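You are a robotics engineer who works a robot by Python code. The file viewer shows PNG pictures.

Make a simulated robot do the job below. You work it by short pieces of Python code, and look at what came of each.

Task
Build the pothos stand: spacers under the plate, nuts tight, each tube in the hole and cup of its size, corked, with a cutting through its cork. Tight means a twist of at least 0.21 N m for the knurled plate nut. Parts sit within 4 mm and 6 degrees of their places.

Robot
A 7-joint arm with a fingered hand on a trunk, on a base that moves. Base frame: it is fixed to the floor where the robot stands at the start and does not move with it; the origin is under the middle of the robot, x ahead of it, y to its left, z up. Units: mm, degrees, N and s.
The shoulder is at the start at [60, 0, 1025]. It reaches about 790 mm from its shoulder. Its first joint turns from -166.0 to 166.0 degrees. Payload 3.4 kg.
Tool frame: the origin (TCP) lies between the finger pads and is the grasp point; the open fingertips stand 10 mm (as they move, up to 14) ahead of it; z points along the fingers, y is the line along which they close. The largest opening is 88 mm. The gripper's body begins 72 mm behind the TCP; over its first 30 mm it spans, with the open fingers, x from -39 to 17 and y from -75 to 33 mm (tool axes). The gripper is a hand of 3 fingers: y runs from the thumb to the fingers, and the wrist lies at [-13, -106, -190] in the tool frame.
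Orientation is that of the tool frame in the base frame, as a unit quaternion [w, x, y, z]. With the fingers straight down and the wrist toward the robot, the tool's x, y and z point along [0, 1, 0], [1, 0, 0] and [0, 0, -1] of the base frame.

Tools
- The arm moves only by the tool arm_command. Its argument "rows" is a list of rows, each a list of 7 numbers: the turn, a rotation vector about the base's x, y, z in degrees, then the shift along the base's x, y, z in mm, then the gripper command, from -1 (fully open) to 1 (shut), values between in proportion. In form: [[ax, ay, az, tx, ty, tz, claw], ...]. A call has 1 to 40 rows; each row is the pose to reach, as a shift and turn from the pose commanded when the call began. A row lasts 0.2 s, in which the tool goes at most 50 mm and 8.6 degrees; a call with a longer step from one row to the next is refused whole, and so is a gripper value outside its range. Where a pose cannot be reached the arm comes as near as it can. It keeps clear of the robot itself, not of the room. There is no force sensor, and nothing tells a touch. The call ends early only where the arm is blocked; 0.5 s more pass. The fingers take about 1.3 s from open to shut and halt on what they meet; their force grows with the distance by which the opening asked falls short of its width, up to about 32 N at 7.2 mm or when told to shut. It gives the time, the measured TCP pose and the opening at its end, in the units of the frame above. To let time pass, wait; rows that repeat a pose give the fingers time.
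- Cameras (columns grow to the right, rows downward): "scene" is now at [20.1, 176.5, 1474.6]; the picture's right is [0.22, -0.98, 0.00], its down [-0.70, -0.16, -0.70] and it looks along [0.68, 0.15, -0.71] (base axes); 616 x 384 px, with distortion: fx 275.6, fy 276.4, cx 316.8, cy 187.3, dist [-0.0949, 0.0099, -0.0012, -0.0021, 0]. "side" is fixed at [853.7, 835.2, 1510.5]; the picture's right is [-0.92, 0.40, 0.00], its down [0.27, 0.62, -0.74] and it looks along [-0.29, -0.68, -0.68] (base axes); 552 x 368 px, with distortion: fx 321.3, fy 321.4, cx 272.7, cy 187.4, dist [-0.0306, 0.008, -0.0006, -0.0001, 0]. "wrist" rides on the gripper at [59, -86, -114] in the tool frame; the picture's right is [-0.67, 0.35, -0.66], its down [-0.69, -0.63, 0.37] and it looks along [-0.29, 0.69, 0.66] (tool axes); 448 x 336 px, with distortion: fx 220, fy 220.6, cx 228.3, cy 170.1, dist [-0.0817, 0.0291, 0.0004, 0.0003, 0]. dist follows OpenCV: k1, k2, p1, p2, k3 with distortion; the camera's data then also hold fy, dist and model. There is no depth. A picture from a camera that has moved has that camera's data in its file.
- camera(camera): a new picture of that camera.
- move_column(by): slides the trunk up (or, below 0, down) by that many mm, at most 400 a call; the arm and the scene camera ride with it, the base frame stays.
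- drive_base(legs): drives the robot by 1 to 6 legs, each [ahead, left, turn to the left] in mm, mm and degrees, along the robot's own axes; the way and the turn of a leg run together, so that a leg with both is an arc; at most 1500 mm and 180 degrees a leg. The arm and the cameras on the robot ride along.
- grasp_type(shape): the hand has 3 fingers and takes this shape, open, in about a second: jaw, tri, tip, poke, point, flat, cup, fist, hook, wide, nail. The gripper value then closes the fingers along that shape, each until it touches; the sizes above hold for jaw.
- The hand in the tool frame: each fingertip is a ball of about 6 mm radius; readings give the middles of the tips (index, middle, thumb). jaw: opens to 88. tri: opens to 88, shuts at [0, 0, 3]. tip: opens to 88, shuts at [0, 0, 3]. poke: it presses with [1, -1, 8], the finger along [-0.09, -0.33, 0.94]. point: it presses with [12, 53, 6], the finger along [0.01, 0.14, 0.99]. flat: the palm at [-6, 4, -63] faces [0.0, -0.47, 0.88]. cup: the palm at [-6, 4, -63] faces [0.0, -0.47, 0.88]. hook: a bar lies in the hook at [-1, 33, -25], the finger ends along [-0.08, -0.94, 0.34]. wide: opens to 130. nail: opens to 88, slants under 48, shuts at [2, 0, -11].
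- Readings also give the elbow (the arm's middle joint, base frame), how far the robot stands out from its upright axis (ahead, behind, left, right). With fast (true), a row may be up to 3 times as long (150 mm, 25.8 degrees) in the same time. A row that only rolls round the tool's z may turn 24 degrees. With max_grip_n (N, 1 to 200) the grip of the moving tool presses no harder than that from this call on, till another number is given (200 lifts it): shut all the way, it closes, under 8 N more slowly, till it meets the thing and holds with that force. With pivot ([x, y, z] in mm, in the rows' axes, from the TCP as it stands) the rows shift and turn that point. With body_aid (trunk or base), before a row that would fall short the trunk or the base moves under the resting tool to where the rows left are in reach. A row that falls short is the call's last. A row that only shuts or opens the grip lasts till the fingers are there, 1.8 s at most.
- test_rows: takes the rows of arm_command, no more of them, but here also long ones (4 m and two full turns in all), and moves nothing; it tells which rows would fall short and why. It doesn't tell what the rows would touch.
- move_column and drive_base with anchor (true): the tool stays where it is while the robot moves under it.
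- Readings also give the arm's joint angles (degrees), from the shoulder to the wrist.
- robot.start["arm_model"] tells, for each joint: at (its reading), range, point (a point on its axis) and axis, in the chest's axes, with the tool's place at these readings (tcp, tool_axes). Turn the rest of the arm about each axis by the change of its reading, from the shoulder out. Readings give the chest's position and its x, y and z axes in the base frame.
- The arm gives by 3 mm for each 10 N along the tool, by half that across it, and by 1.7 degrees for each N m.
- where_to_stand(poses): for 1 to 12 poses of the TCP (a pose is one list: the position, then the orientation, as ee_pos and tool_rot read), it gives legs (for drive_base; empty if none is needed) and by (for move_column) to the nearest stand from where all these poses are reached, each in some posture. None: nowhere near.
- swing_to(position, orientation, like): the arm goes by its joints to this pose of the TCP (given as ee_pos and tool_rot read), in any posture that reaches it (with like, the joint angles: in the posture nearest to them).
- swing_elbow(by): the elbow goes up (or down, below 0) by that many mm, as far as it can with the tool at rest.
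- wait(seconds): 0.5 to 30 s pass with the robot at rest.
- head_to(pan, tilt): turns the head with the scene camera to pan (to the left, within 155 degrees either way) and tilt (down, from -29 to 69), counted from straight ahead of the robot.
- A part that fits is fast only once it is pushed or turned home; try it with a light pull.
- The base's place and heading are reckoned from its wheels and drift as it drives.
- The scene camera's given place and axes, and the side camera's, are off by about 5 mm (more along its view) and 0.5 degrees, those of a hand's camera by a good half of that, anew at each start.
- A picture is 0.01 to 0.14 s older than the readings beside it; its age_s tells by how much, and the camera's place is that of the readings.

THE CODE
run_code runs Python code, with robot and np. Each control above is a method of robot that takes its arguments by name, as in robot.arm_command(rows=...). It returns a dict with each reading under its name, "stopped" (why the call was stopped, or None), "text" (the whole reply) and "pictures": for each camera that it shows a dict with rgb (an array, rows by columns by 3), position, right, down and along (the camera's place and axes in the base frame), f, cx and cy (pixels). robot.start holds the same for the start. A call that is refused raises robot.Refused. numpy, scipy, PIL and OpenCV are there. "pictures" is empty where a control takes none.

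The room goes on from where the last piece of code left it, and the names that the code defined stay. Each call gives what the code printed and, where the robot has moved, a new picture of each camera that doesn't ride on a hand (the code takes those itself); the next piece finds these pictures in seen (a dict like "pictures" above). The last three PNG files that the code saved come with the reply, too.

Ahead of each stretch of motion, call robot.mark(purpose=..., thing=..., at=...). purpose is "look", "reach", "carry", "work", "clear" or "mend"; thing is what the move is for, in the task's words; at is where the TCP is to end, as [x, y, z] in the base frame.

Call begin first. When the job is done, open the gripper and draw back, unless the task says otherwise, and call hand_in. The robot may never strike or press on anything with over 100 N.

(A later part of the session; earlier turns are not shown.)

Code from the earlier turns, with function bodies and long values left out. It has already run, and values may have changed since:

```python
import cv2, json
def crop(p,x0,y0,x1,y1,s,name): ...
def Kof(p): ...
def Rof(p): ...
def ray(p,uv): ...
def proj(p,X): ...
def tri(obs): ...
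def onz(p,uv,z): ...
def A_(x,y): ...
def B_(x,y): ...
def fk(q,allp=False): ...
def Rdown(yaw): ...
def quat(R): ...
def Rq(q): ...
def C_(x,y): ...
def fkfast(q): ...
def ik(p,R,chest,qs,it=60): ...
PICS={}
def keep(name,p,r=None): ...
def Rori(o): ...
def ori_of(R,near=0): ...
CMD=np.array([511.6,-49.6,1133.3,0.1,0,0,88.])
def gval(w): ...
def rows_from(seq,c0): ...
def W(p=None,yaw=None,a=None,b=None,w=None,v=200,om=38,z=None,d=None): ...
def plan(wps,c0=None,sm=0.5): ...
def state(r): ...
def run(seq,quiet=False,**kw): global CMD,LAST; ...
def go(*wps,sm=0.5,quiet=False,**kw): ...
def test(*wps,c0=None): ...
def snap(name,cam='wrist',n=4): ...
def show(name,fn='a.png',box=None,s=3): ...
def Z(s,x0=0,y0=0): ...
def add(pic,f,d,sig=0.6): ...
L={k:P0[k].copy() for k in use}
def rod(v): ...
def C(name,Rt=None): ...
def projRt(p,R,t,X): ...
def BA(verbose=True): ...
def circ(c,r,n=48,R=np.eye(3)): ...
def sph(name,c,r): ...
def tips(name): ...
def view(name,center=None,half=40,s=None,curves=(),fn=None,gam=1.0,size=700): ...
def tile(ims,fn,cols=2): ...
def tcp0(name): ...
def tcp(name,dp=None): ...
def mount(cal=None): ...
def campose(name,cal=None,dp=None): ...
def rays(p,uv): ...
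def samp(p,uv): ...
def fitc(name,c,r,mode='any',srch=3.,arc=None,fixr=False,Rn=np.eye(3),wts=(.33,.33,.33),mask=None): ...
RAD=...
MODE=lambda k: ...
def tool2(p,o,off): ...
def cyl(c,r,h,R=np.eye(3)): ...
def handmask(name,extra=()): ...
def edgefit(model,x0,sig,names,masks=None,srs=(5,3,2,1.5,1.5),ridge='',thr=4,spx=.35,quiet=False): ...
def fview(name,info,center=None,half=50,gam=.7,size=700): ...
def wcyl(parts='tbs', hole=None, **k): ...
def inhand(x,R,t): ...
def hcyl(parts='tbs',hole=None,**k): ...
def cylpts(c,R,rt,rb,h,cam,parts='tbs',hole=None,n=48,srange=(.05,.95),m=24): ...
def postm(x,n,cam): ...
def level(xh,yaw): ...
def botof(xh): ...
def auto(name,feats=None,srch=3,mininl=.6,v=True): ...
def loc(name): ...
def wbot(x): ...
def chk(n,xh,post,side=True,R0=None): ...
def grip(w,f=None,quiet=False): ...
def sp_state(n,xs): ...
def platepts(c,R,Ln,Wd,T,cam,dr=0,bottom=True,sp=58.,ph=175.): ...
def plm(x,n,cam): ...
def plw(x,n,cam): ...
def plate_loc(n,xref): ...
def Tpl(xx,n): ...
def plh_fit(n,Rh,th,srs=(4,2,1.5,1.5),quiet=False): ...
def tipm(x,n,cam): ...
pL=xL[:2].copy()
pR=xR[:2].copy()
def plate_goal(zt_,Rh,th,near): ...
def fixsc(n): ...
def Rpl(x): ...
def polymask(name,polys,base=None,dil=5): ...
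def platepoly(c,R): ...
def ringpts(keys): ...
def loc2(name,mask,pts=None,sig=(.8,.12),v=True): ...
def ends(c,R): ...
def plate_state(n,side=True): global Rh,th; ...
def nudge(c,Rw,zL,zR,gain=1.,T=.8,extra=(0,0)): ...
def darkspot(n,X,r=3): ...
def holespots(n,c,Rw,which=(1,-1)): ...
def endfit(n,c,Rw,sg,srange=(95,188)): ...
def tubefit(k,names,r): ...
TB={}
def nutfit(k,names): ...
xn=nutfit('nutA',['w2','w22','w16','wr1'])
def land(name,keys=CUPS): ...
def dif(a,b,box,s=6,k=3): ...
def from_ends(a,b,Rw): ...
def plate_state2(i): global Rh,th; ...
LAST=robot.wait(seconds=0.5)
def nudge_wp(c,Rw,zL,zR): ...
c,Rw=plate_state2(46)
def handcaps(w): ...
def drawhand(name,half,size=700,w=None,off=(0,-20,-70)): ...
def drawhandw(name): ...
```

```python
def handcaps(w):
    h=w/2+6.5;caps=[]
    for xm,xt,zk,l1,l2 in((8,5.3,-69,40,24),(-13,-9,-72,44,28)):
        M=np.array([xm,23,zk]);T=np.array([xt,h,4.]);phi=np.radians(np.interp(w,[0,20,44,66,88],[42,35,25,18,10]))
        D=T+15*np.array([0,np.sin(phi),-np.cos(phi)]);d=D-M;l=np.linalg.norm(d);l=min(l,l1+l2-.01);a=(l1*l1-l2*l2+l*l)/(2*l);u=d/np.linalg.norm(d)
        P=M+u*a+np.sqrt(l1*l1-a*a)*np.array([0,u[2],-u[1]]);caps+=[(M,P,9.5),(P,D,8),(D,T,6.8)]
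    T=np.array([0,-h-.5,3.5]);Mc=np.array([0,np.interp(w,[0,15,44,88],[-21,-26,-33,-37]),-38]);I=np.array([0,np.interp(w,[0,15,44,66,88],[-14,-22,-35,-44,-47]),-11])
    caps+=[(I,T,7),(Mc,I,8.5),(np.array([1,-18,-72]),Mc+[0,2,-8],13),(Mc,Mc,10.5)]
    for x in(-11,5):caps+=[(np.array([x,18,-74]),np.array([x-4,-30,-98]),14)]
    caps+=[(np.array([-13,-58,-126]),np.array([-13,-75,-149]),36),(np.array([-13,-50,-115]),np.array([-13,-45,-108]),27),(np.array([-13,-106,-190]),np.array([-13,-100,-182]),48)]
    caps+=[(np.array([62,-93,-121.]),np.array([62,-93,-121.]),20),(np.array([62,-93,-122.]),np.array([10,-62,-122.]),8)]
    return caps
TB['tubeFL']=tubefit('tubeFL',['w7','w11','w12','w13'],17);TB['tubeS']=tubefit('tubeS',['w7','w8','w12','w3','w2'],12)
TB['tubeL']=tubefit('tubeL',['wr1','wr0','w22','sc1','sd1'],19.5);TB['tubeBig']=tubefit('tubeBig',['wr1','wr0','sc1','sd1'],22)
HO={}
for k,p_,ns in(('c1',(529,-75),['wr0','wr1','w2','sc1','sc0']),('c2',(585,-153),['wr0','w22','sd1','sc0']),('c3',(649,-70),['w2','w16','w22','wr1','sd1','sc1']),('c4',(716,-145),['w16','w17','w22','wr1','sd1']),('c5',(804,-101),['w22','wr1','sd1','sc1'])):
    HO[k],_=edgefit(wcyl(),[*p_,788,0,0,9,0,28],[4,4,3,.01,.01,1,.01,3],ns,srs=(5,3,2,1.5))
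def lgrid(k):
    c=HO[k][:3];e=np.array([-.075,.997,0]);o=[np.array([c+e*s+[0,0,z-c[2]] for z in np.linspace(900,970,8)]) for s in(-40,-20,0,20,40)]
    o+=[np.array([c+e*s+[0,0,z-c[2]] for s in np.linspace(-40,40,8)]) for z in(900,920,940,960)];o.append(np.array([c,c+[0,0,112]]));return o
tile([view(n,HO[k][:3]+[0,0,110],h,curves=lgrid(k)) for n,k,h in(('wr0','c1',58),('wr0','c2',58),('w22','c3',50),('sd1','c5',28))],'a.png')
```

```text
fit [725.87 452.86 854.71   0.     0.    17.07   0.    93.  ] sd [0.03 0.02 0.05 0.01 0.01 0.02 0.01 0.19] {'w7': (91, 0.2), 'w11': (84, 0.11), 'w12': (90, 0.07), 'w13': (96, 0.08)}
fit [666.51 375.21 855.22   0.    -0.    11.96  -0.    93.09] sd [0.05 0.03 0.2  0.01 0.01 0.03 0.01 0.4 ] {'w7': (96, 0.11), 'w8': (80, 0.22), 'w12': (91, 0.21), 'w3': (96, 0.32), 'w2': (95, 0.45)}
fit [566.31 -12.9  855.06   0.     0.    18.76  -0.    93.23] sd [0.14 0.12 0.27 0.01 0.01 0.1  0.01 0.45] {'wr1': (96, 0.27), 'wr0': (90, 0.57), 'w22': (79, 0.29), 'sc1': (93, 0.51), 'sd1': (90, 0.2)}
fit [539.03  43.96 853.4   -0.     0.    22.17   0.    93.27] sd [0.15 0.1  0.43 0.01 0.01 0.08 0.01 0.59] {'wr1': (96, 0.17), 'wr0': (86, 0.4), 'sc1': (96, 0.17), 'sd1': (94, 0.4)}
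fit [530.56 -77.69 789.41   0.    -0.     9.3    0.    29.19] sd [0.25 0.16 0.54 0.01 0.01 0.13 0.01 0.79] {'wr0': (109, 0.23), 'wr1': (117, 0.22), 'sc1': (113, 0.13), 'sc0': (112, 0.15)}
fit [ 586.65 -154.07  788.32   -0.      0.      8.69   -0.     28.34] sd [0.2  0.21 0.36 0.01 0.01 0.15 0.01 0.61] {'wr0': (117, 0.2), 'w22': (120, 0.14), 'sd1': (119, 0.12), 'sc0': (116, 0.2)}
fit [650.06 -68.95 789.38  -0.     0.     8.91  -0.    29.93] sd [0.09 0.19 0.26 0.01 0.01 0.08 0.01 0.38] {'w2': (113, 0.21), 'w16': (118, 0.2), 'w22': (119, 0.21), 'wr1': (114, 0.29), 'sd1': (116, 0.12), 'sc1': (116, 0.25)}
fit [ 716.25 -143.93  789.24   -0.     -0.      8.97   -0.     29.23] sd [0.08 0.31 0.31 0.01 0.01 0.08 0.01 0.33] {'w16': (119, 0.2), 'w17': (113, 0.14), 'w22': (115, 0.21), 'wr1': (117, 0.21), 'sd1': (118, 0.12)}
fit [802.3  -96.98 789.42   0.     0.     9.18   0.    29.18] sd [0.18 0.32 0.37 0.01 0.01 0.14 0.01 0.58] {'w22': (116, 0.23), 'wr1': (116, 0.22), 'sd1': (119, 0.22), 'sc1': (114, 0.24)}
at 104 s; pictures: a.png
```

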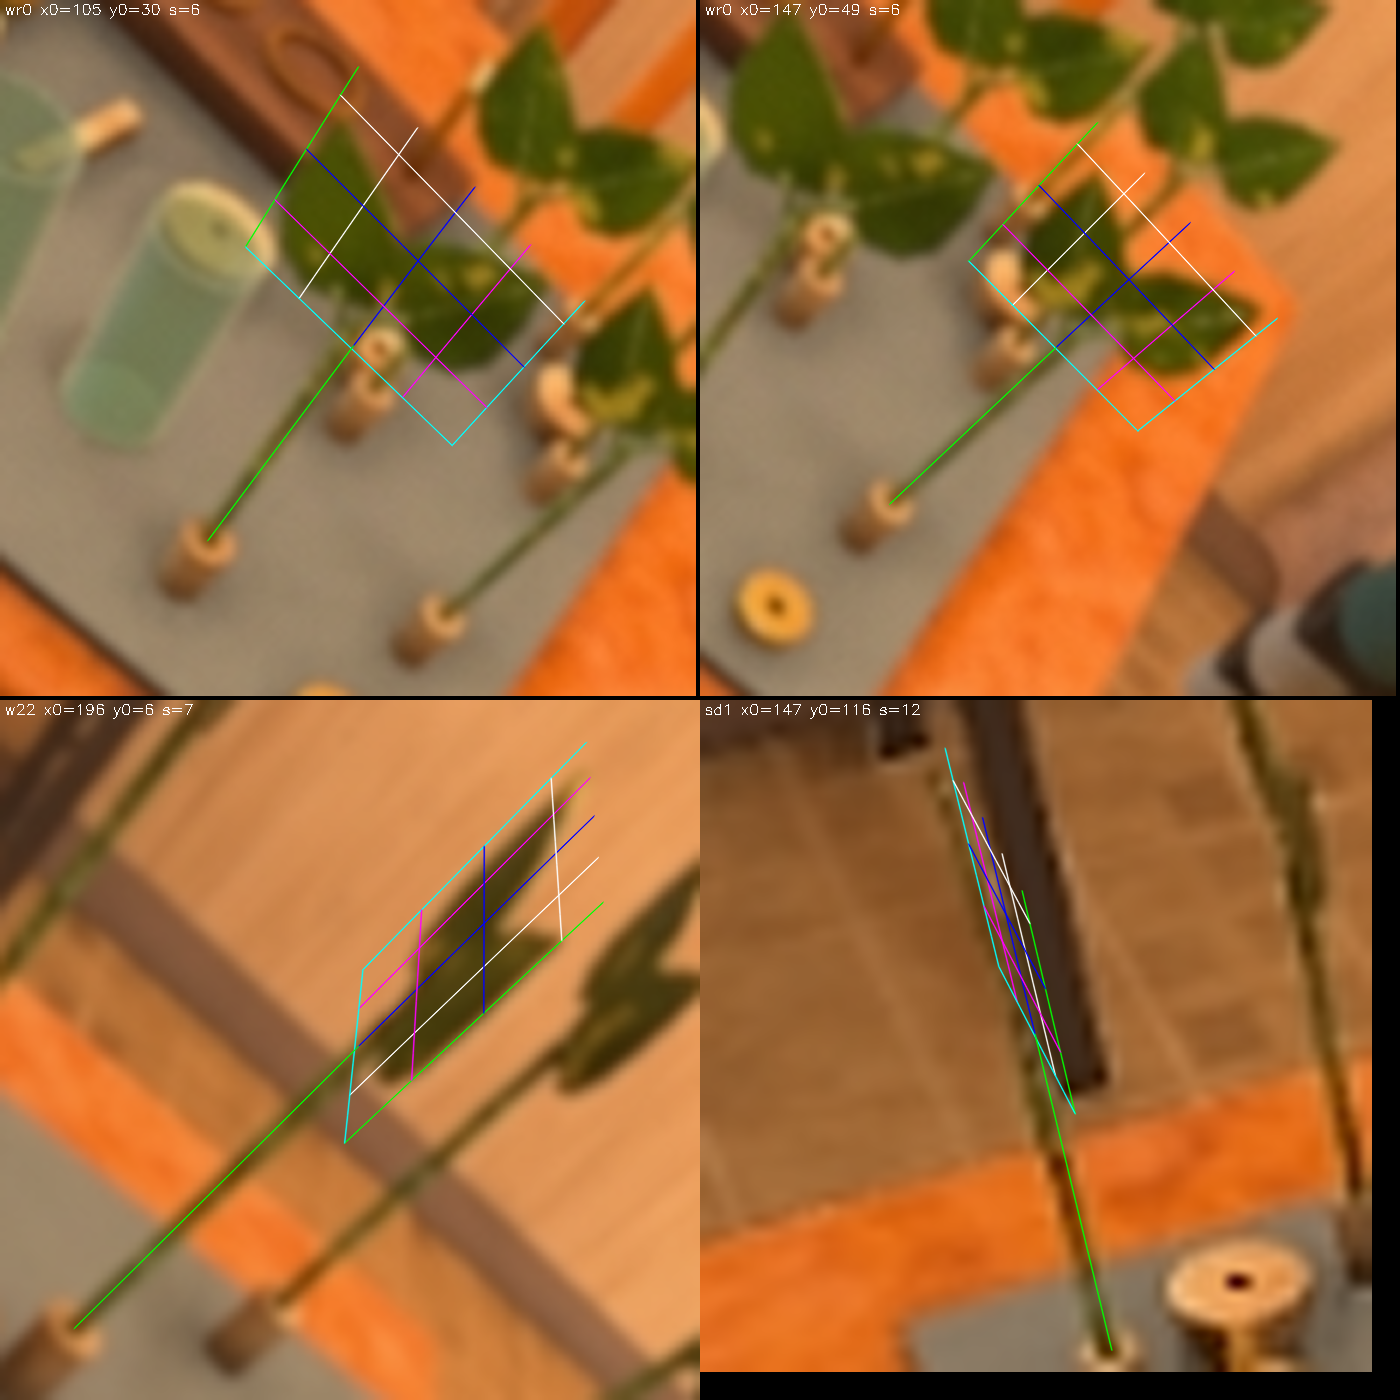

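```python
c_,R_=c,Rw
R,t=tcp('w47');il=loc2('w47',polymask('w47',platepoly(np.r_[(pL+pR)/2,846.5],Rw)),land('w47'),sig=(.8,.15))
xP,iP=edgefit(plw,[*((pL+pR)/2),846.5,94.35,0,0],[2,2,2,1,1,1],['w47'],srs=(4,3,2,1.5));print(ends(xP[:3],Rpl(xP)))
EB=np.r_[pL-pR,0]/np.linalg.norm(pL-pR);RB=np.array([EB,np.cross([0,0,1],EB),[0,0,1]]).T;CB=np.r_[(pL+pR)/2,0]
OB={}
def cylo(xy,r,z0,z1): return('c',np.array(xy[:2],float),r,z0,z1)
def boxo(c,R,h): return('b',np.array(c,float),R,np.array(h,float))
OB['base']=boxo(CB+[0,0,774],RB,[195,44.5,14]);OB['plate']=boxo(CB+[0,0,842.5],RB,[190.3,29.3,4])
OB['postL']=cylo(pL,4,788,862);OB['postR']=cylo(pR,4,788,862);OB['spL']=cylo(pL,11.5,788,838);OB['spR']=cylo(pR,11.5,788,838)
TR=dict(tubeS=12,tubeM=14.5,tubeFL=17,tubeL=19.5,tubeBig=22)
for k in TR:OB[k]=cylo(TB[k],TR[k],760,855.5)
for k in('corkS','corkM','corkFL','corkL','corkBig'):OB[k]=cylo(L[k],RAD[k],760,780.5)
for k in('nutA','nutB'):OB[k]=cylo(L[k],14,760,772.5)
for k in HO:OB[k+'h']=cylo(HO[k],9,760,789.5);OB[k+'s']=cylo(HO[k],4.5,789,925);OB[k+'l']=boxo([*HO[k][:2],933],RB,[40,6,31])
OB['rest1']=boxo([636,252,766],RB,[5,37,6]);OB['rest2']=boxo([648,79,766],RB,[5,37,6])
OB['shelf']=boxo([260,215,908],np.eye(3),[155,145,40])
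def sdf(o,P):
    if o[0]=='c':
        d=np.c_[np.linalg.norm(P[:,:2]-o[1],axis=1)-o[2],np.abs(P[:,2]-(o[3]+o[4])/2)-(o[4]-o[3])/2]
    else:d=np.abs((P-o[1])@o[2])-o[3]
    return np.linalg.norm(np.clip(d,0,None),axis=1)+np.minimum(d.max(1),0)
_HS={}
def handsph(w):
    w=int(round(w/2)*2)
    if w not in _HS:
        P=[];r=[];n=[]
        for i,(a,b,rr) in enumerate(handcaps(w)):
            m=max(1,int(np.linalg.norm(b-a)/5)+1);P.append(np.linspace(a,b,m+1));r+=[rr]*(m+1);n+=[i]*(m+1)
        _HS[w]=(np.vstack(P),np.array(r),np.array(n))
    return _HS[w]
def clear(c,skip=(),top=1):
    P,r,n=handsph(c[6]);Pw=P@Rori(c[3:6]).T+c[:3];out=[]
    for k,o in OB.items():
        if k in skip:continue
        d=sdf(o,Pw)-r;i=d.argmin();out.append((round(float(d[i]),1),k,int(n[i])))
    out.sort();return out[0] if top==1 else out[:top]
def pathclear(wps,skip=(),c0=None):
    seq=plan(wps,c0);seq=np.vstack([[CMD if c0 is None else c0],seq]);fine=np.vstack([np.linspace(a,b,4)[1:] for a,b in zip(seq[:-1],seq[1:])]);res=[clear(c,skip) for c in fine];i=int(np.argmin([r[0] for r in res]));return res[i],fine[i].round(0)
def search(X,w,skip,yaws=range(-180,180,10),As=(0,),Bs=(0,),off=(-3,0,0),up=(0,30,60,100,150),n=8):
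    res=[]
    for y in yaws:
        for a in As:
            for b in Bs:
                p=tool2(X,[y,a,b],off);res.append((min(clear(np.r_[p+[0,0,u],y,a,b,w],skip) for u in up),y,a,b))
    res.sort(key=lambda r:-r[0][0]);return res[:n]
for r_ in search([*xn[:2],771.5],42,['nutA'],n=6):print('A',r_)
for r_ in search([*xn[:2],771.5],42,['nutA'],As=(0,),Bs=(-8,8),n=6):print('A',r_)
for r_ in search([*L['nutB'][:2],771.5],42,['nutB'],n=6):print('B',r_)
tile([view('w22',L['nutA'],20),view('w16',L['nutA'],25),view('wr0',L['nutB'],14),view('w47',[*pR,855],20)],'a.png')
```

```text
fit [ 0.1   1.01  0.56 -0.01  0.23  0.08] sd [0.12 0.14 0.3  0.08 0.08 0.06] {'w47': (137, 0.31)}
w47 true-cmd [ 0.56  0.24 -1.11] [ 0.08  0.12 -0.04]
fit [761.34 175.15 846.58  94.34   0.09   0.02] sd [0.04 0.04 0.07 0.02 0.12 0.03] {'w47': (289, 0.1)}
(array([ -0.75,  -0.54, 838.54]), array([ -0.76,  -0.61, 838.63]))
A ((4.8, 'base', 7), 140, 0, 0)
A ((1.1, 'base', 7), -130, 0, 0)
A ((0.9, 'base', 4), 60, 0, 0)
A ((0.6, 'base', 7), 150, 0, 0)
A ((0.2, 'tubeM', 8), -60, 0, 0)
A ((-0.3, 'base', 1), -50, 0, 0)
A ((5.8, 'base', 7), 140, 0, -8)
A ((3.7, 'base', 7), -120, 0, -8)
A ((3.2, 'tubeM', 7), -60, 0, 8)
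A ((3.0, 'tubeM', 13), -110, 0, -8)
A ((2.7, 'tubeM', 3), 130, 0, -8)
A ((1.8, 'base', 1), -50, 0, 8)
B ((9.9, 'c2l', 0), -30, 0, 0)
B ((8.5, 'c1l', 15), -40, 0, 0)
B ((7.9, 'c2l', 0), -20, 0, 0)
B ((5.2, 'c2l', 3), -10, 0, 0)
B ((2.6, 'c2l', 3), 0, 0, 0)
B ((1.8, 'c1l', 0), 30, 0, 0)
at 104 s; pictures: a.png
```

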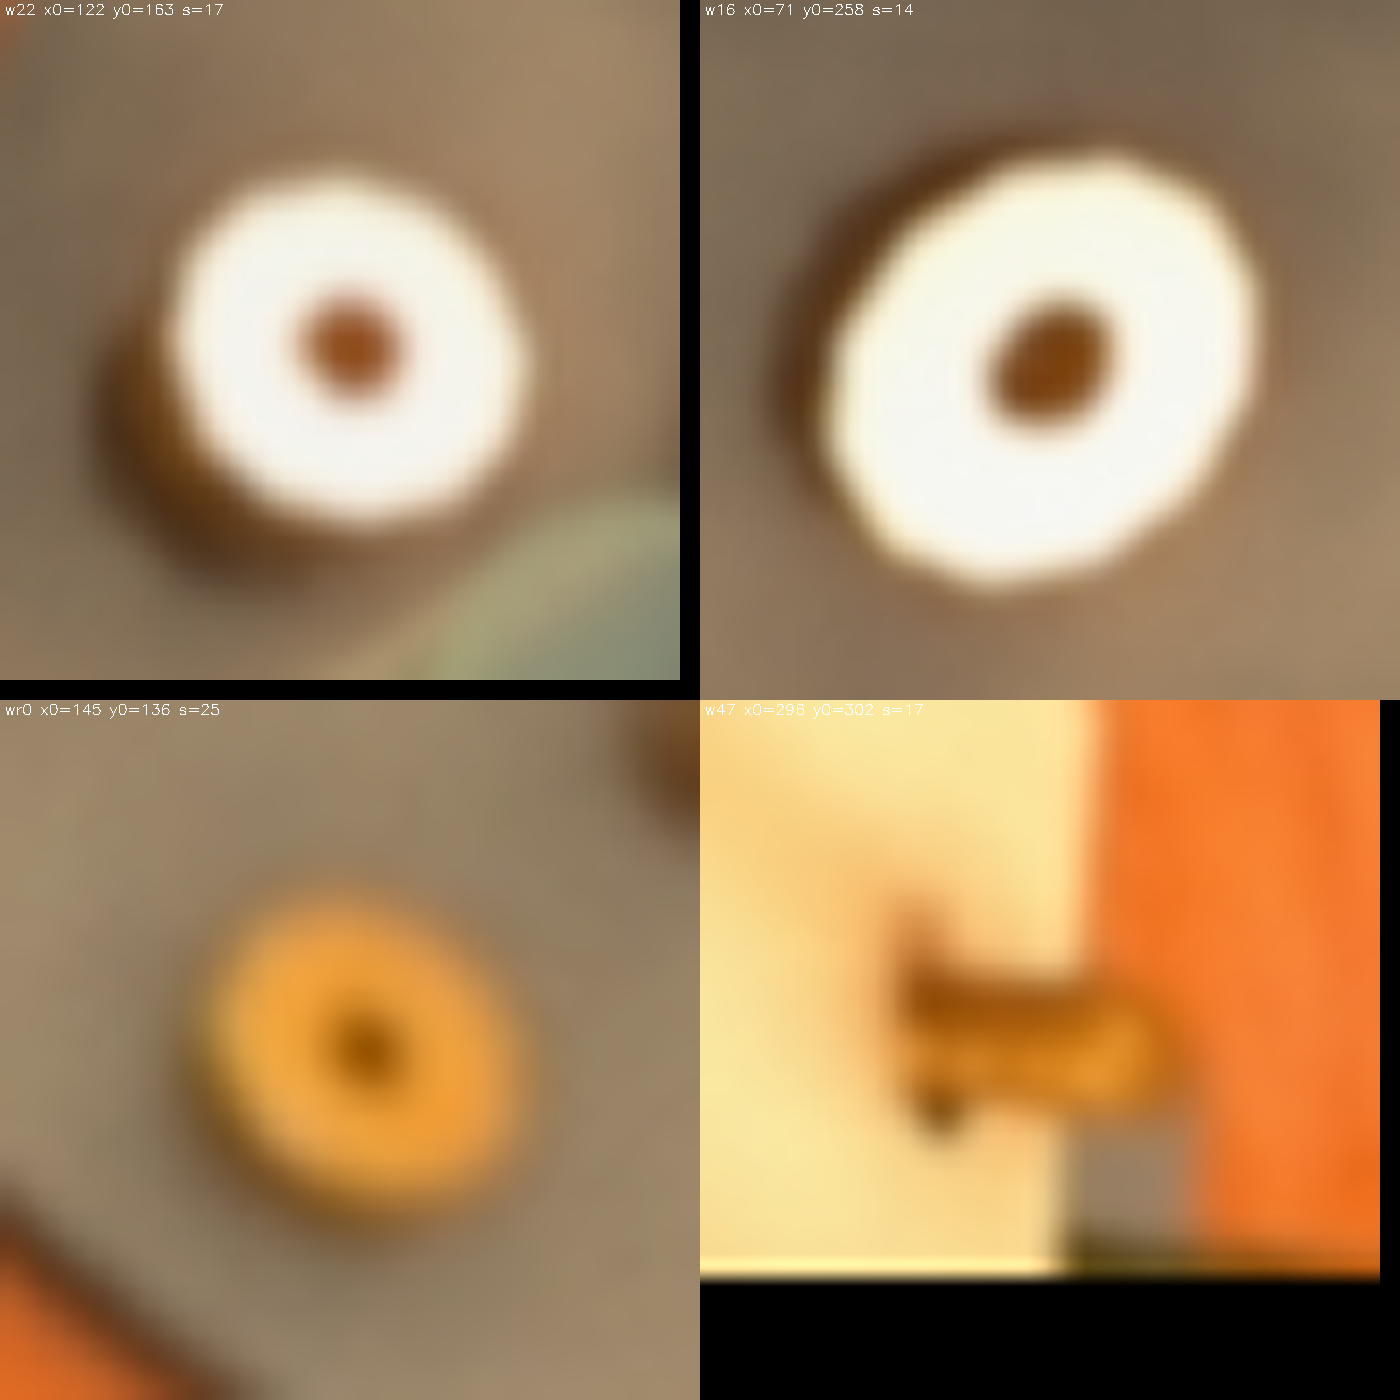

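```python
for r_ in search([*xn[:2],771.5],38,['nutA'],yaws=list(range(-70,-40,3))+list(range(45,70,3)),As=(-5,0,5),Bs=(-10,-5,0,5,10),up=(0,20,45,70,100),n=12):print('A',r_)
for r_ in search([*L['nutB'][:2],771.5],38,['nutB'],yaws=range(-50,20,5),As=(0,),Bs=(-10,-5,0,5),up=(0,20,45,70,100,130,160,190),n=6):print('B',r_)
for nm,p_ in(('L',pL),('R',pR)):
    print(nm,[(y,clear(np.r_[p_,858,y,0,0,40],['plate','postL','postR','spL','spR'])[:2]) for y in range(-140,141,20)])
test(W([*pL,900],yaw=110),W(z=860),W(yaw=-100,om=30))
test(W([*pR,900],yaw=60),W(z=860),W(yaw=-125,om=30))
```

```text
A ((5.9, 'base', 1), -55, -5, 10)
A ((5.8, 'base', 1), -58, 5, 10)
A ((5.5, 'tubeM', 7), -58, 0, 10)
A ((5.3, 'base', 1), -55, 0, 10)
A ((5.2, 'tubeM', 7), -61, 5, 10)
A ((4.9, 'tubeM', 7), -58, -5, 10)
A ((4.7, 'base', 1), -52, -5, 10)
A ((4.5, 'tubeM', 7), -61, 5, 5)
A ((4.4, 'tubeM', 8), -58, 0, 5)
A ((4.4, 'base', 1), -58, 5, 5)
A ((4.3, 'tubeM', 7), -61, 0, 10)
A ((4.3, 'base', 1), -55, 5, 10)
B ((15.7, 'c2l', 0), -40, 0, 5)
B ((13.8, 'c2l', 0), -35, 0, 5)
B ((12.2, 'c2l', 0), -30, 0, 5)
B ((11.0, 'c1l', 11), -35, 0, 0)
B ((10.9, 'c2l', 0), -25, 0, 5)
B ((10.6, 'c2l', 0), -30, 0, 0)
L [(-140, (45.9, 'tubeS')), (-120, (56.4, 'tubeS')), (-100, (51.7, 'tubeFL')), (-80, (48.2, 'tubeFL')), (-60, (47.0, 'tubeS')), (-40, (38.5, 'tubeS')), (-20, (34.6, 'tubeS')), (0, (36.7, 'tubeS')), (20, (44.0, 'tubeS')), (40, (54.4, 'tubeS')), (60, (55.6, 'tubeFL')), (80, (49.2, 'tubeFL')), (100, (47.9, 'tubeFL')), (120, (42.6, 'tubeS')), (140, (35.7, 'tubeS'))]
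R [(-140, (38.0, 'c5l')), (-120, (29.4, 'c5l')), (-100, (19.0, 'c5l')), (-80, (15.0, 'c5l')), (-60, (8.0, 'c5l')), (-40, (13.3, 'c5l')), (-20, (24.5, 'c5l')), (0, (29.8, 'c3l')), (20, (34.2, 'c3l')), (40, (5.7, 'c3l')), (60, (5.0, 'c5l')), (80, (-10.9, 'c5l')), (100, (-15.7, 'c5l')), (120, (-9.4, 'c5l')), (140, (-5.0, 'c5l'))]
every row is in reach
fingertips at the last pose, as now bent (base frame): [[747.0, 312.0, 856.0], [732.0, 315.0, 856.0], [756.0, 391.0, 857.0]]
every row is in reach
fingertips at the last pose, as now bent (base frame): [[757.0, -32.0, 856.0], [745.0, -23.0, 856.0], [799.0, 35.0, 857.0]]
at 104 s; pictures: scene, side
```

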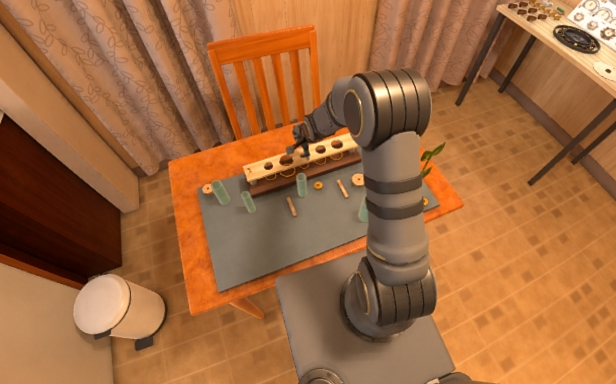

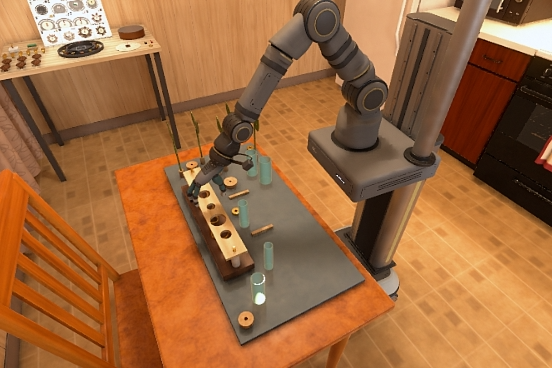

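```python
E0=np.array([.5,1.3,-.8]);on=[-58,0,5];g=tool2([*xn[:2],771.5],on,[-3,0,0])
wps=[W([g[0]+4,g[1],895]-E0,*on,w=38,v=150),W([g[0],g[1],875]-E0,v=100),W(z=805,v=100)]
print(pathclear(wps,['nutA']))
robot.mark(purpose='reach',thing='knurled plate nut',at=g.tolist())
go(*wps)
snap('w48');show('w48','a.png')
def nutm(x,n,cam): return cylpts(x[:3],rod([x[3],x[4],0]),x[5],x[5],x[7],cam,'tsb',hole=x[6],m=5)
xa,ia=edgefit(nutm,[*xn[:3],0,0,13.9,3.6,12.3],[2,2,.3,.01,.01,.3,.5,1],['w48']);R,t=tcp('w48');print('rel',xa[:3]-t,'want',np.r_[xn[:2],772.5]-g)
tile([fview('w48',ia,half=30)],'b.png',1)
```

```text
((5.8, 'tubeM', 8), array([686., 152., 809., -58.,   0.,   5.,  38.]))
pos [686.4 152.7 802.6] err [ 0.73  1.18 -2.4 ] ori [-57.81  -0.09   4.86] w 38.3 q [-60.9, 61.1, -51.5, 118.5, 39.6, 9.7, 52.2] stop None
fit [686.42 151.47 772.52   0.    -0.    14.15   3.44  12.2 ] sd [0.13 0.24 0.3  0.01 0.01 0.11 0.23 0.58] {'w48': (46, 0.31)}
rel [ -0.15  -1.04 -30.94] want [-2.53 -1.58  0.74]
at 108 s; pictures: scene, side, a.png, b.png
```

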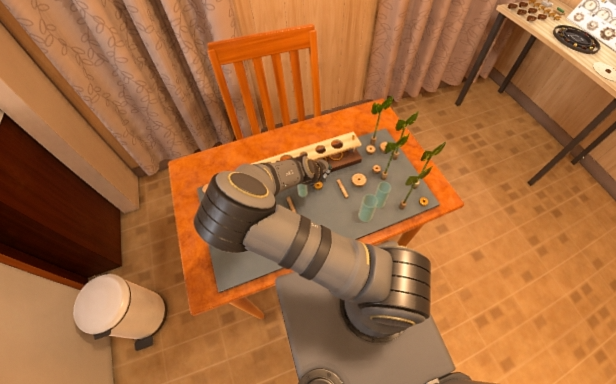

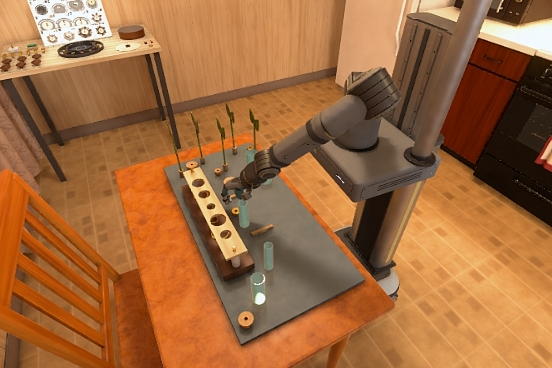

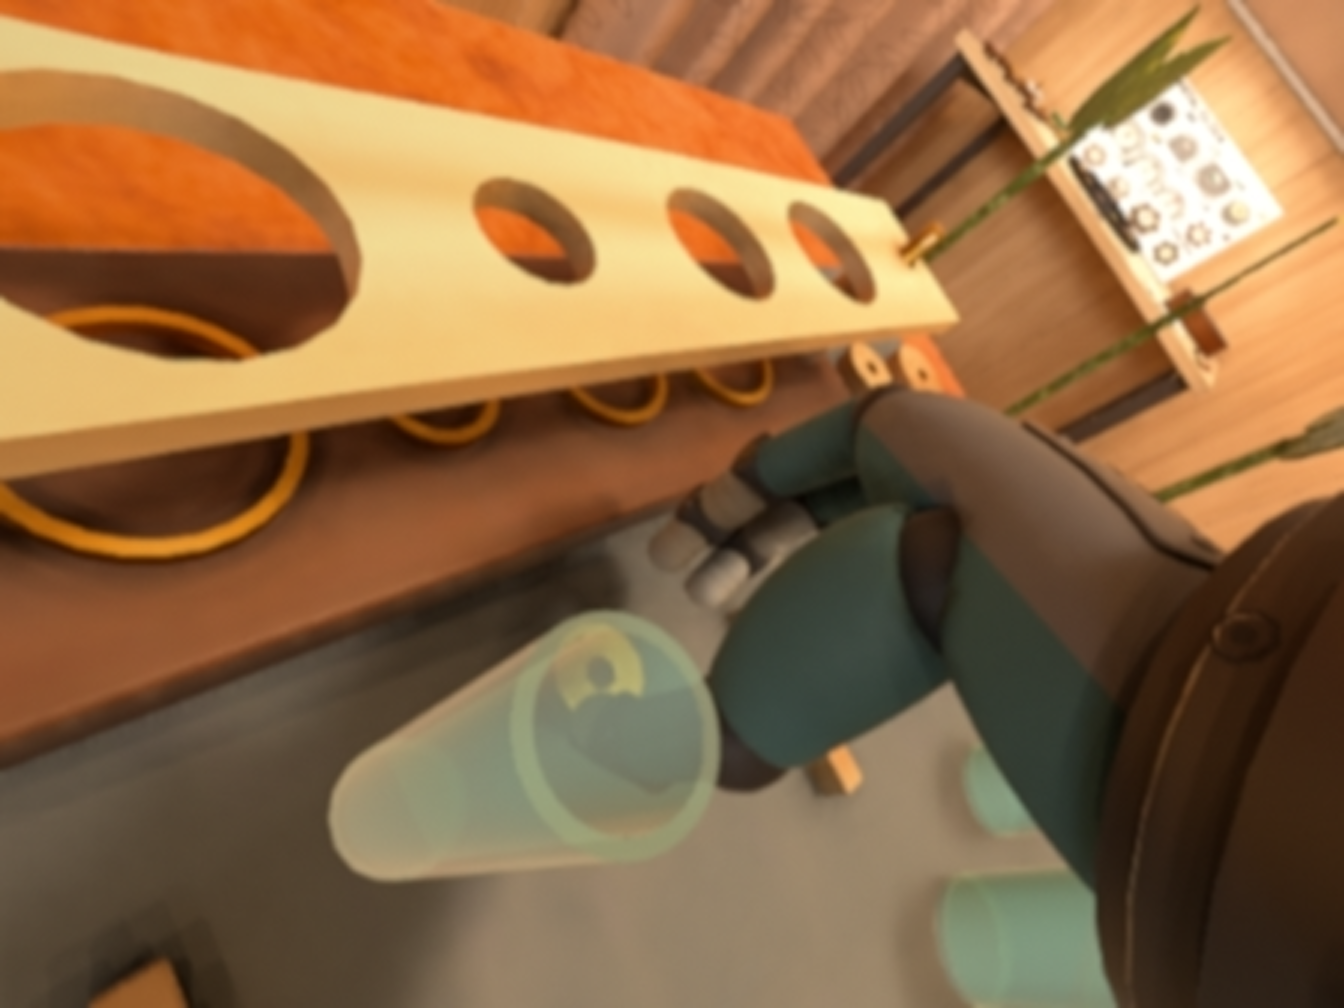

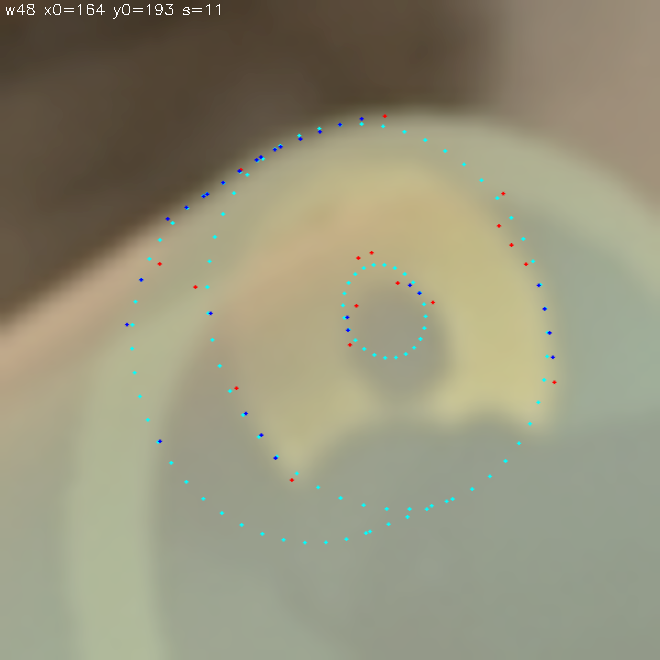

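```python
def platemarks(cam): return platepts(xP[:3],Rpl(xP),380.6,58.4,8,cam,-.2,False,58.,174.95)
def locP(n,mask=None,extra=None,v=True,sig=(1,.2)):
    P=platemarks(None);cam=C(n);ok=((P[0]-cam['position'])@Rof(cam));ok=(ok[:,2]>25)&(np.hypot(ok[:,0],ok[:,1])<1.6*ok[:,2]);P=[a[ok] for a in P]
    if extra is not None:P=[np.concatenate(z) for z in zip(P,extra)]
    ii=loc2(n,mask or handmask(n),P,sig=sig,v=v);return tcp(n)[1]-PICS[n]['cmd'][:3]
e=locP('w48');Xn=onz(C('w48'),Z(11,164,193)(398,347),772.5);print(Xn,xn)
x=TB['tubeM'];print(edgefit(lambda y,nn,cam:cylpts(np.r_[y,x[2]],np.eye(3),14.55,14.55,93,cam,'usb'),x[:2],[2,2],['w48'],srs=(4,3,2,1.5))[0]-x[:2])
```

```text
fit [-0.15  0.54  1.26 -0.04  0.04 -0.13] sd [0.17 0.12 0.24 0.04 0.11 0.05] {'w48': (257, 0.15)}
w48 true-cmd [ 0.75  1.53 -0.28] [ 0.08 -0.17 -0.21]
[683.47 151.31 772.5 ] [683.64 151.23 772.5   13.95]
fit [675.44 206.69] sd [0.02 0.04] {'w48': (89, 0.13)}
[0.06 0.15]
at 108 s; pictures: none, as the robot has not moved
```

```python
g=tool2([683.55,151.3,772.0],on,[-3,0,0]);g[2]=772.0
go(W([*(g-e)[:2],790],v=50),W(g-e,v=40),sm=.4)
snap('w49');grip(0,12)
robot.mark(purpose='carry',thing='knurled plate nut',at=[*pL,868])
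go(W(d=[0,0,12],v=30),W(z=892,v=100),sm=.4)
snap('w50');snap('sd50','side')
def hnut(parts='tsb',hole=True):
    def m(x,n,cam):
        c,R=inhand(x,*tcp(n));return cylpts(c,R,x[5],x[5],x[7],cam,parts,x[6] if hole else None,m=5)
    return m
xs,i6=edgefit(hnut(),[-3.5,0,-.5,0,-5,13.9,3.7,12.3],[3,3,1.,6,6,.1,.3,.3],['w50']);print(LAST['fingertips'])
tile([view('w49',(220,205),40,gam=.8),view('w50',(220,205),40,gam=.8),fview('w50',i6,half=30),view('sd50',CMD[:3],20,gam=.8)],'a.png')
```

```text
pos [686.  153.2 771.5] err [ 0.66  1.84 -0.78] ori [-57.82  -0.23   4.94] w 38.3 q [-58.1, 65.6, -47.0, 115.8, 41.4, 6.6, 53.4] stop None
grip 23.7 [[5.4, 15.8, 2.8], [-9.8, 18.7, 4.2], [-0.4, -18.9, 1.5]]
pos [685.9 152.5 892.7] err [0.56 1.14 0.7 ] ori [-57.81  -0.09   4.86] w 19.3 q [-71.8, 51.6, -67.2, 122.6, 33.0, 20.4, 50.8] stop None
fit [-5.83 -0.14  0.33  3.8  -7.34 13.82  3.89 12.26] sd [0.45 0.65 0.85 1.05 0.88 0.09 0.1  0.3 ] {'w50': (54, 0.21)}
[[4.9, 11.8, 2.6], [-9.1, 16.4, 3.4], [-0.1, -16.8, 1.7]]
at 113 s; pictures: scene, side, a.png
```

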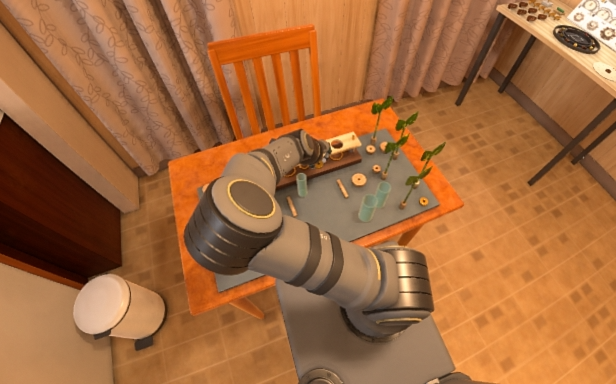

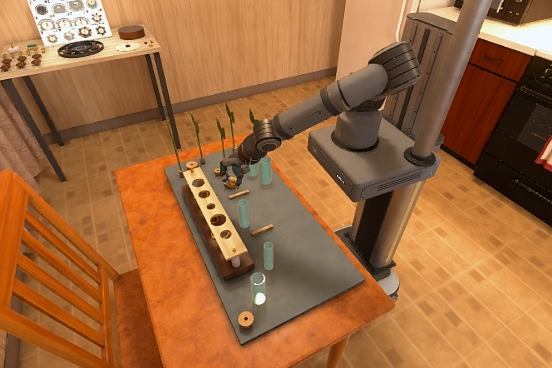

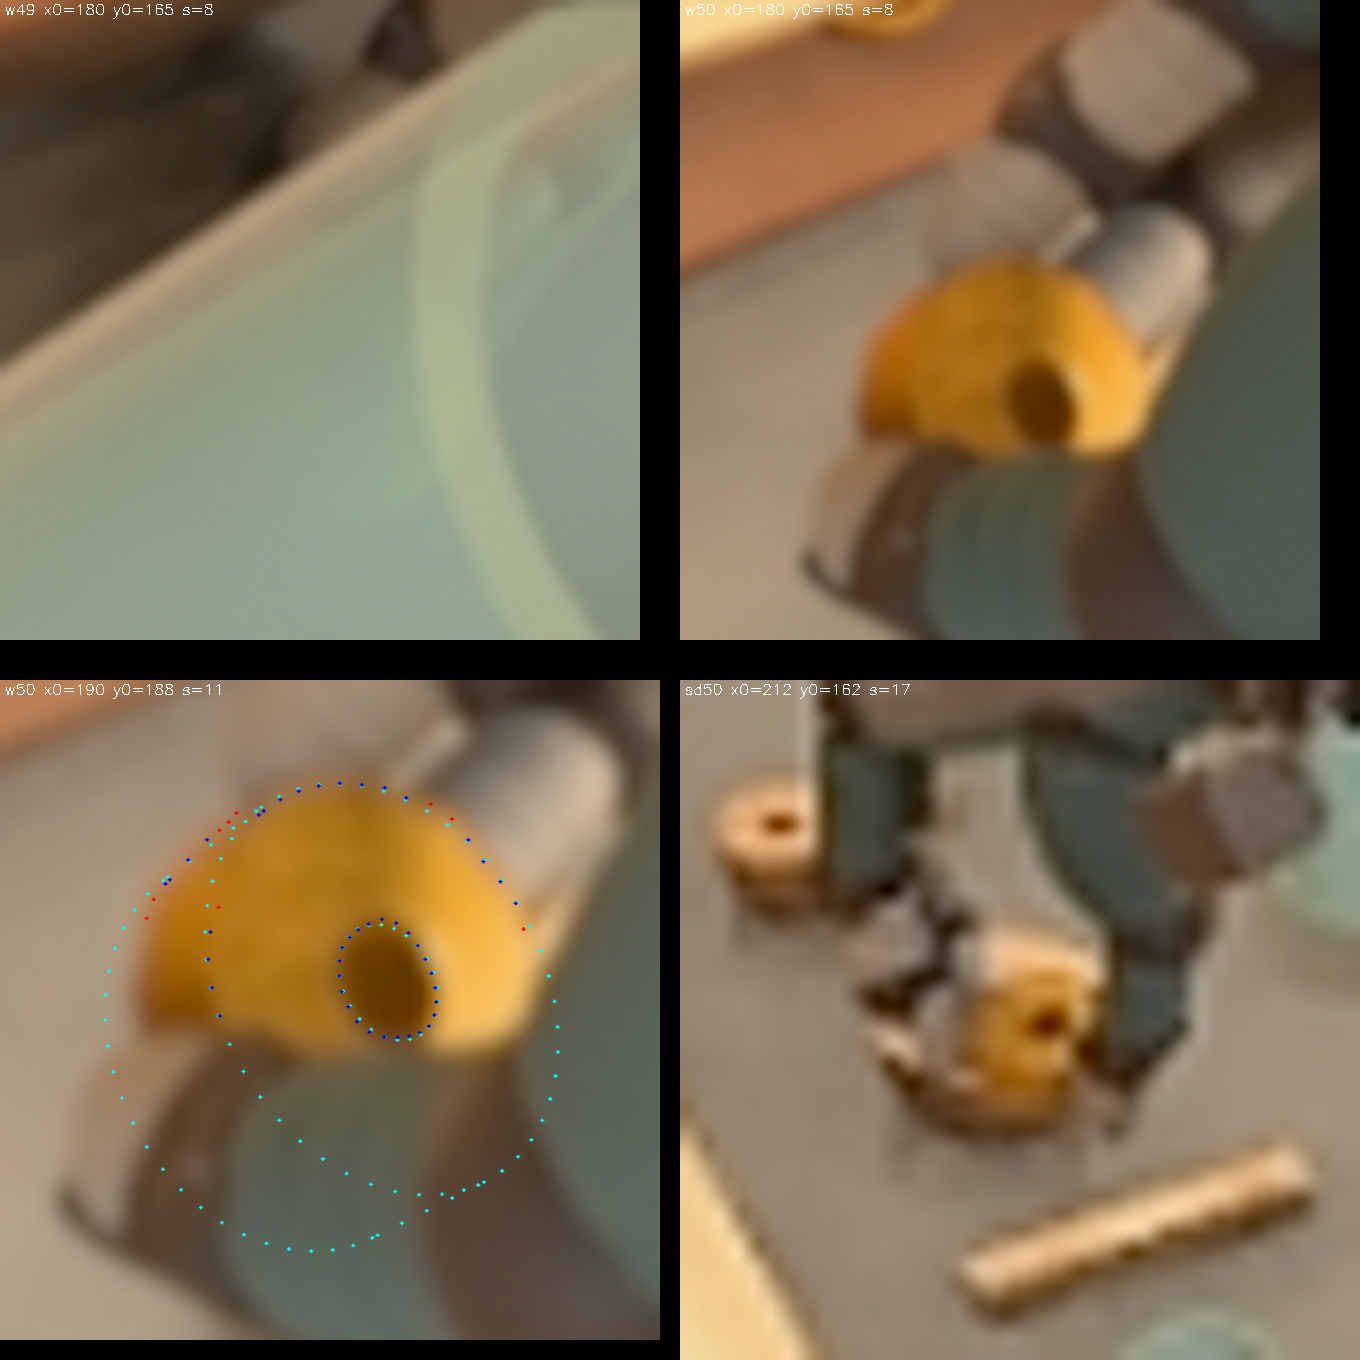

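```python
print(edgefit(nutm,[*xn[:3],0,0,13.9,3.6,10],[1,1,.3,.01,.01,.3,.5,3],['w22','w16'])[0])
def nutmask(ytop=218.5): return lambda u:(u[:,1]<ytop)&(u[:,0]<237+(218-u[:,1])*.45-1)
for h0,s in((12.3,.1),(10,.1),(9,3)):
    xq_,iq_=edgefit(hnut(),[-5.8,0,0,0,-5,13.85,3.85,h0],[3,3,2.,10,10,.05,.1,s],['w50'],masks={'w50':nutmask()},srs=(6,4,3,2,1.5),thr=3)
tile([fview('w50',iq_,half=30),view('w49',(220,205),60,gam=.7),view('w22',L['nutA'],20,curves=cyl(xn[:3],13.9,12.3),gam=.5),view('w47',L['nutA'],30,gam=.5)],'a.png')
```

```text
fit [683.67 151.21 772.63  -0.     0.    13.9    3.78   0.48] sd [0.05 0.09 0.23 0.01 0.01 0.05 0.1  0.44] {'w22': (106, 0.11), 'w16': (106, 0.11)}
[683.67 151.21 772.63  -0.     0.    13.9    3.78   0.48]
fit [-6.57  0.89  1.72  2.82 -6.91 13.84  3.9  12.3 ] sd [0.64 1.01 1.3  1.15 0.91 0.05 0.08 0.1 ] {'w50': (47, 0.15)}
fit [-7.48  2.16  3.45  0.4  -5.01 13.83  3.91  9.95] sd [0.54 0.88 1.13 1.13 0.96 0.05 0.08 0.1 ] {'w50': (53, 0.16)}
fit [-6.35  0.3   1.25  0.96 -3.59 13.84  3.91  8.42] sd [0.65 1.07 1.35 1.14 1.07 0.05 0.08 0.41] {'w50': (51, 0.15)}
at 113 s; pictures: a.png
```

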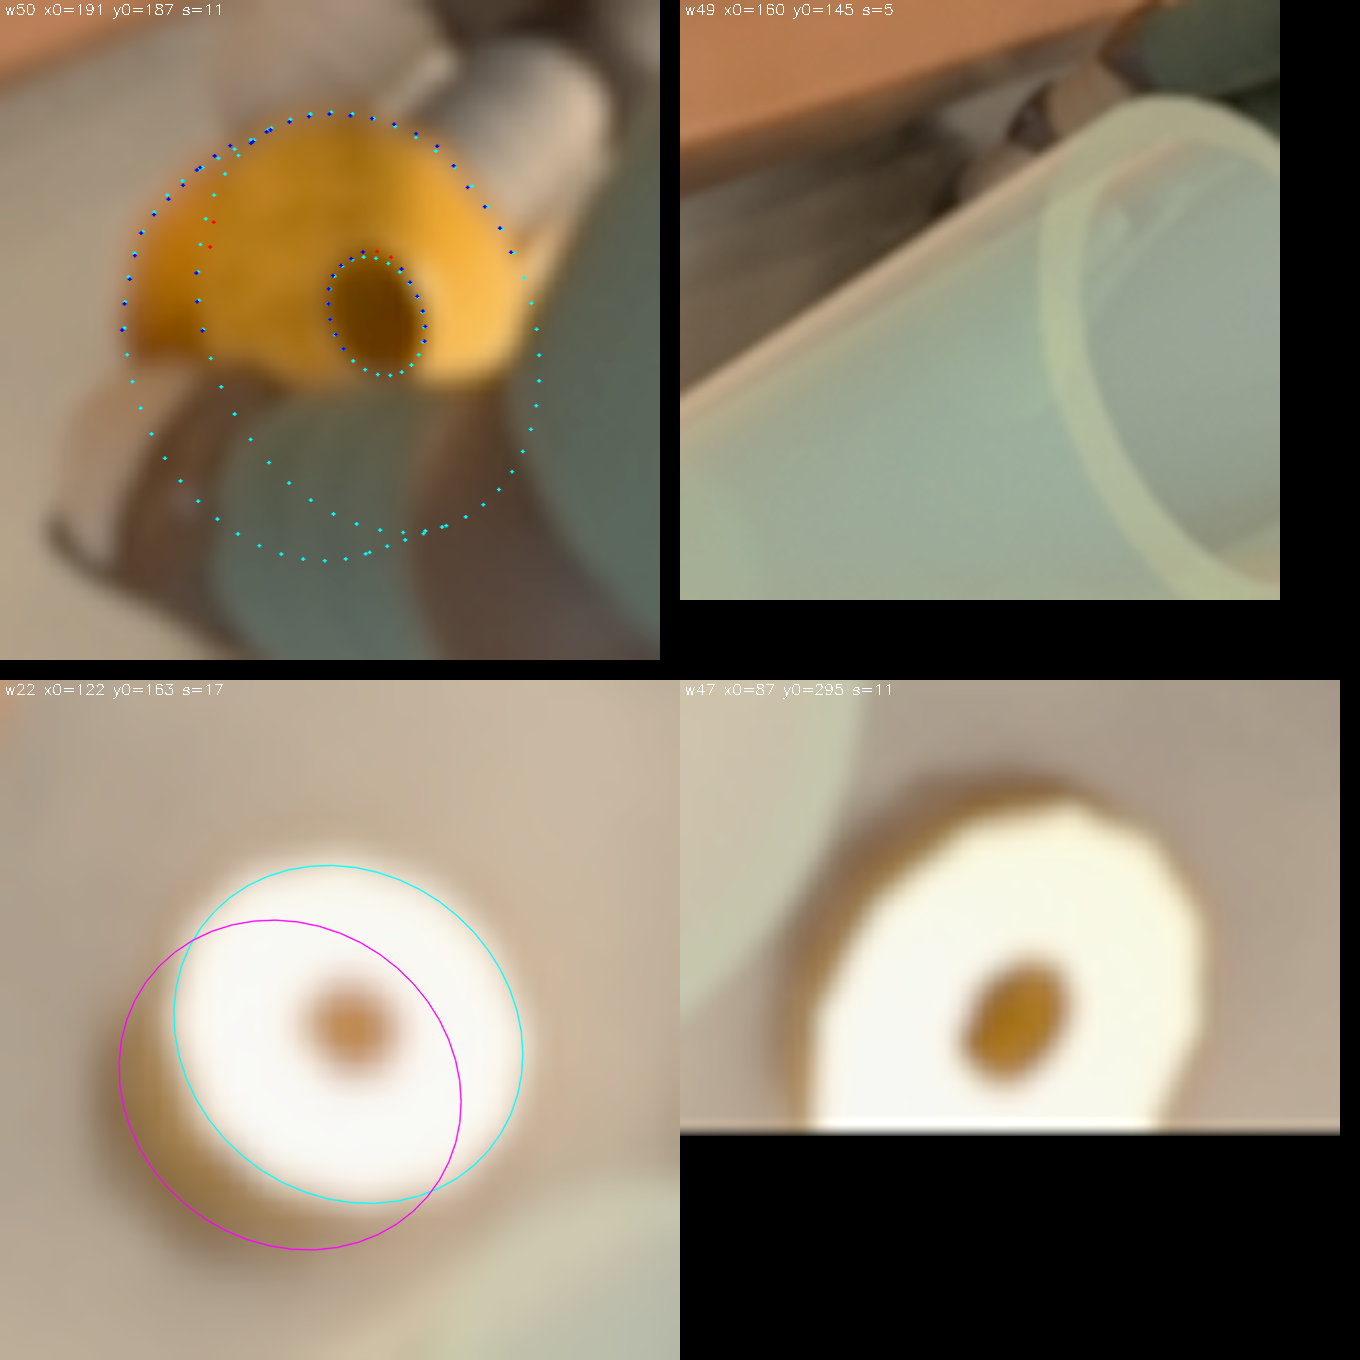

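```python
def nutfit_hand(n,x0,sz=.5):
    return edgefit(hnut(),[*x0[:2],x0[2],*x0[3:5],13.85,3.9,9.],[3,3,sz,5,5,.05,.08,.5],[n],masks={n:nutmask()},srs=(5,3,2,1.5),thr=3)
xs,i6=nutfit_hand('w50',[-5.3,-1,-.5,0,-5])
o=level(xs,15);print(o);bo=xs[:3]+rod([xs[3],xs[4],0])@[0,0,11]
tgt=tool2([*pL,868],o,bo)-[.6,1.4,-.7]
wps=[W([740,330,900],*o,v=150),W(tgt+[0,0,8],v=80),W(tgt,v=40)];print(pathclear(wps,['nutA']))
go(*wps)
snap('w51');snap('sd51','side');print(LAST['fingertips'])
xs2,i6=nutfit_hand('w51',xs);e=locP('w51',polymask('w51',[np.array([(185,195),(240,190),(240,240),(185,240)])]))
tile([fview('w51',i6,half=40),view('sd51',[*pL,868],20,gam=.8)],'a.png');show('w51','b.png')
```

```text
fit [-5.68 -0.85 -0.24  1.65 -3.47 13.83  3.93  8.42] sd [0.24 0.4  0.48 0.96 1.03 0.05 0.07 0.28] {'w50': (51, 0.18)}
[15.   -1.65  3.47]
((7.2, 'postL', 5), array([748., 354., 880.,  15.,  -2.,   3.,   0.]))
pos [747.1 354.7 878.5] err [-0.49  0.26 -1.33] ori [14.74 -1.81  3.28] w 0.4 q [-25.4, 36.0, -4.0, 106.7, 1.1, -1.4, 8.0] stop None
[[5.2, -0.9, 2.1], [-9.8, 2.8, 3.8], [-2.2, -2.4, 1.9]]
fit [-3.61  1.45 -0.23  7.94 -4.   13.85  3.89  8.64] sd [0.25 0.44 0.49 1.13 1.34 0.05 0.08 0.4 ] {'w51': (40, 0.38)}
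fit [ 0.49 -0.23 -0.35 -0.02 -0.06 -0.01] sd [0.26 0.26 0.49 0.14 0.18 0.11] {'w51': (93, 0.1)}
w51 true-cmd [-0.49 -0.06 -1.24] [-0.24 -0.14 -0.28]
at 123 s; pictures: scene, side, a.png, b.png
```

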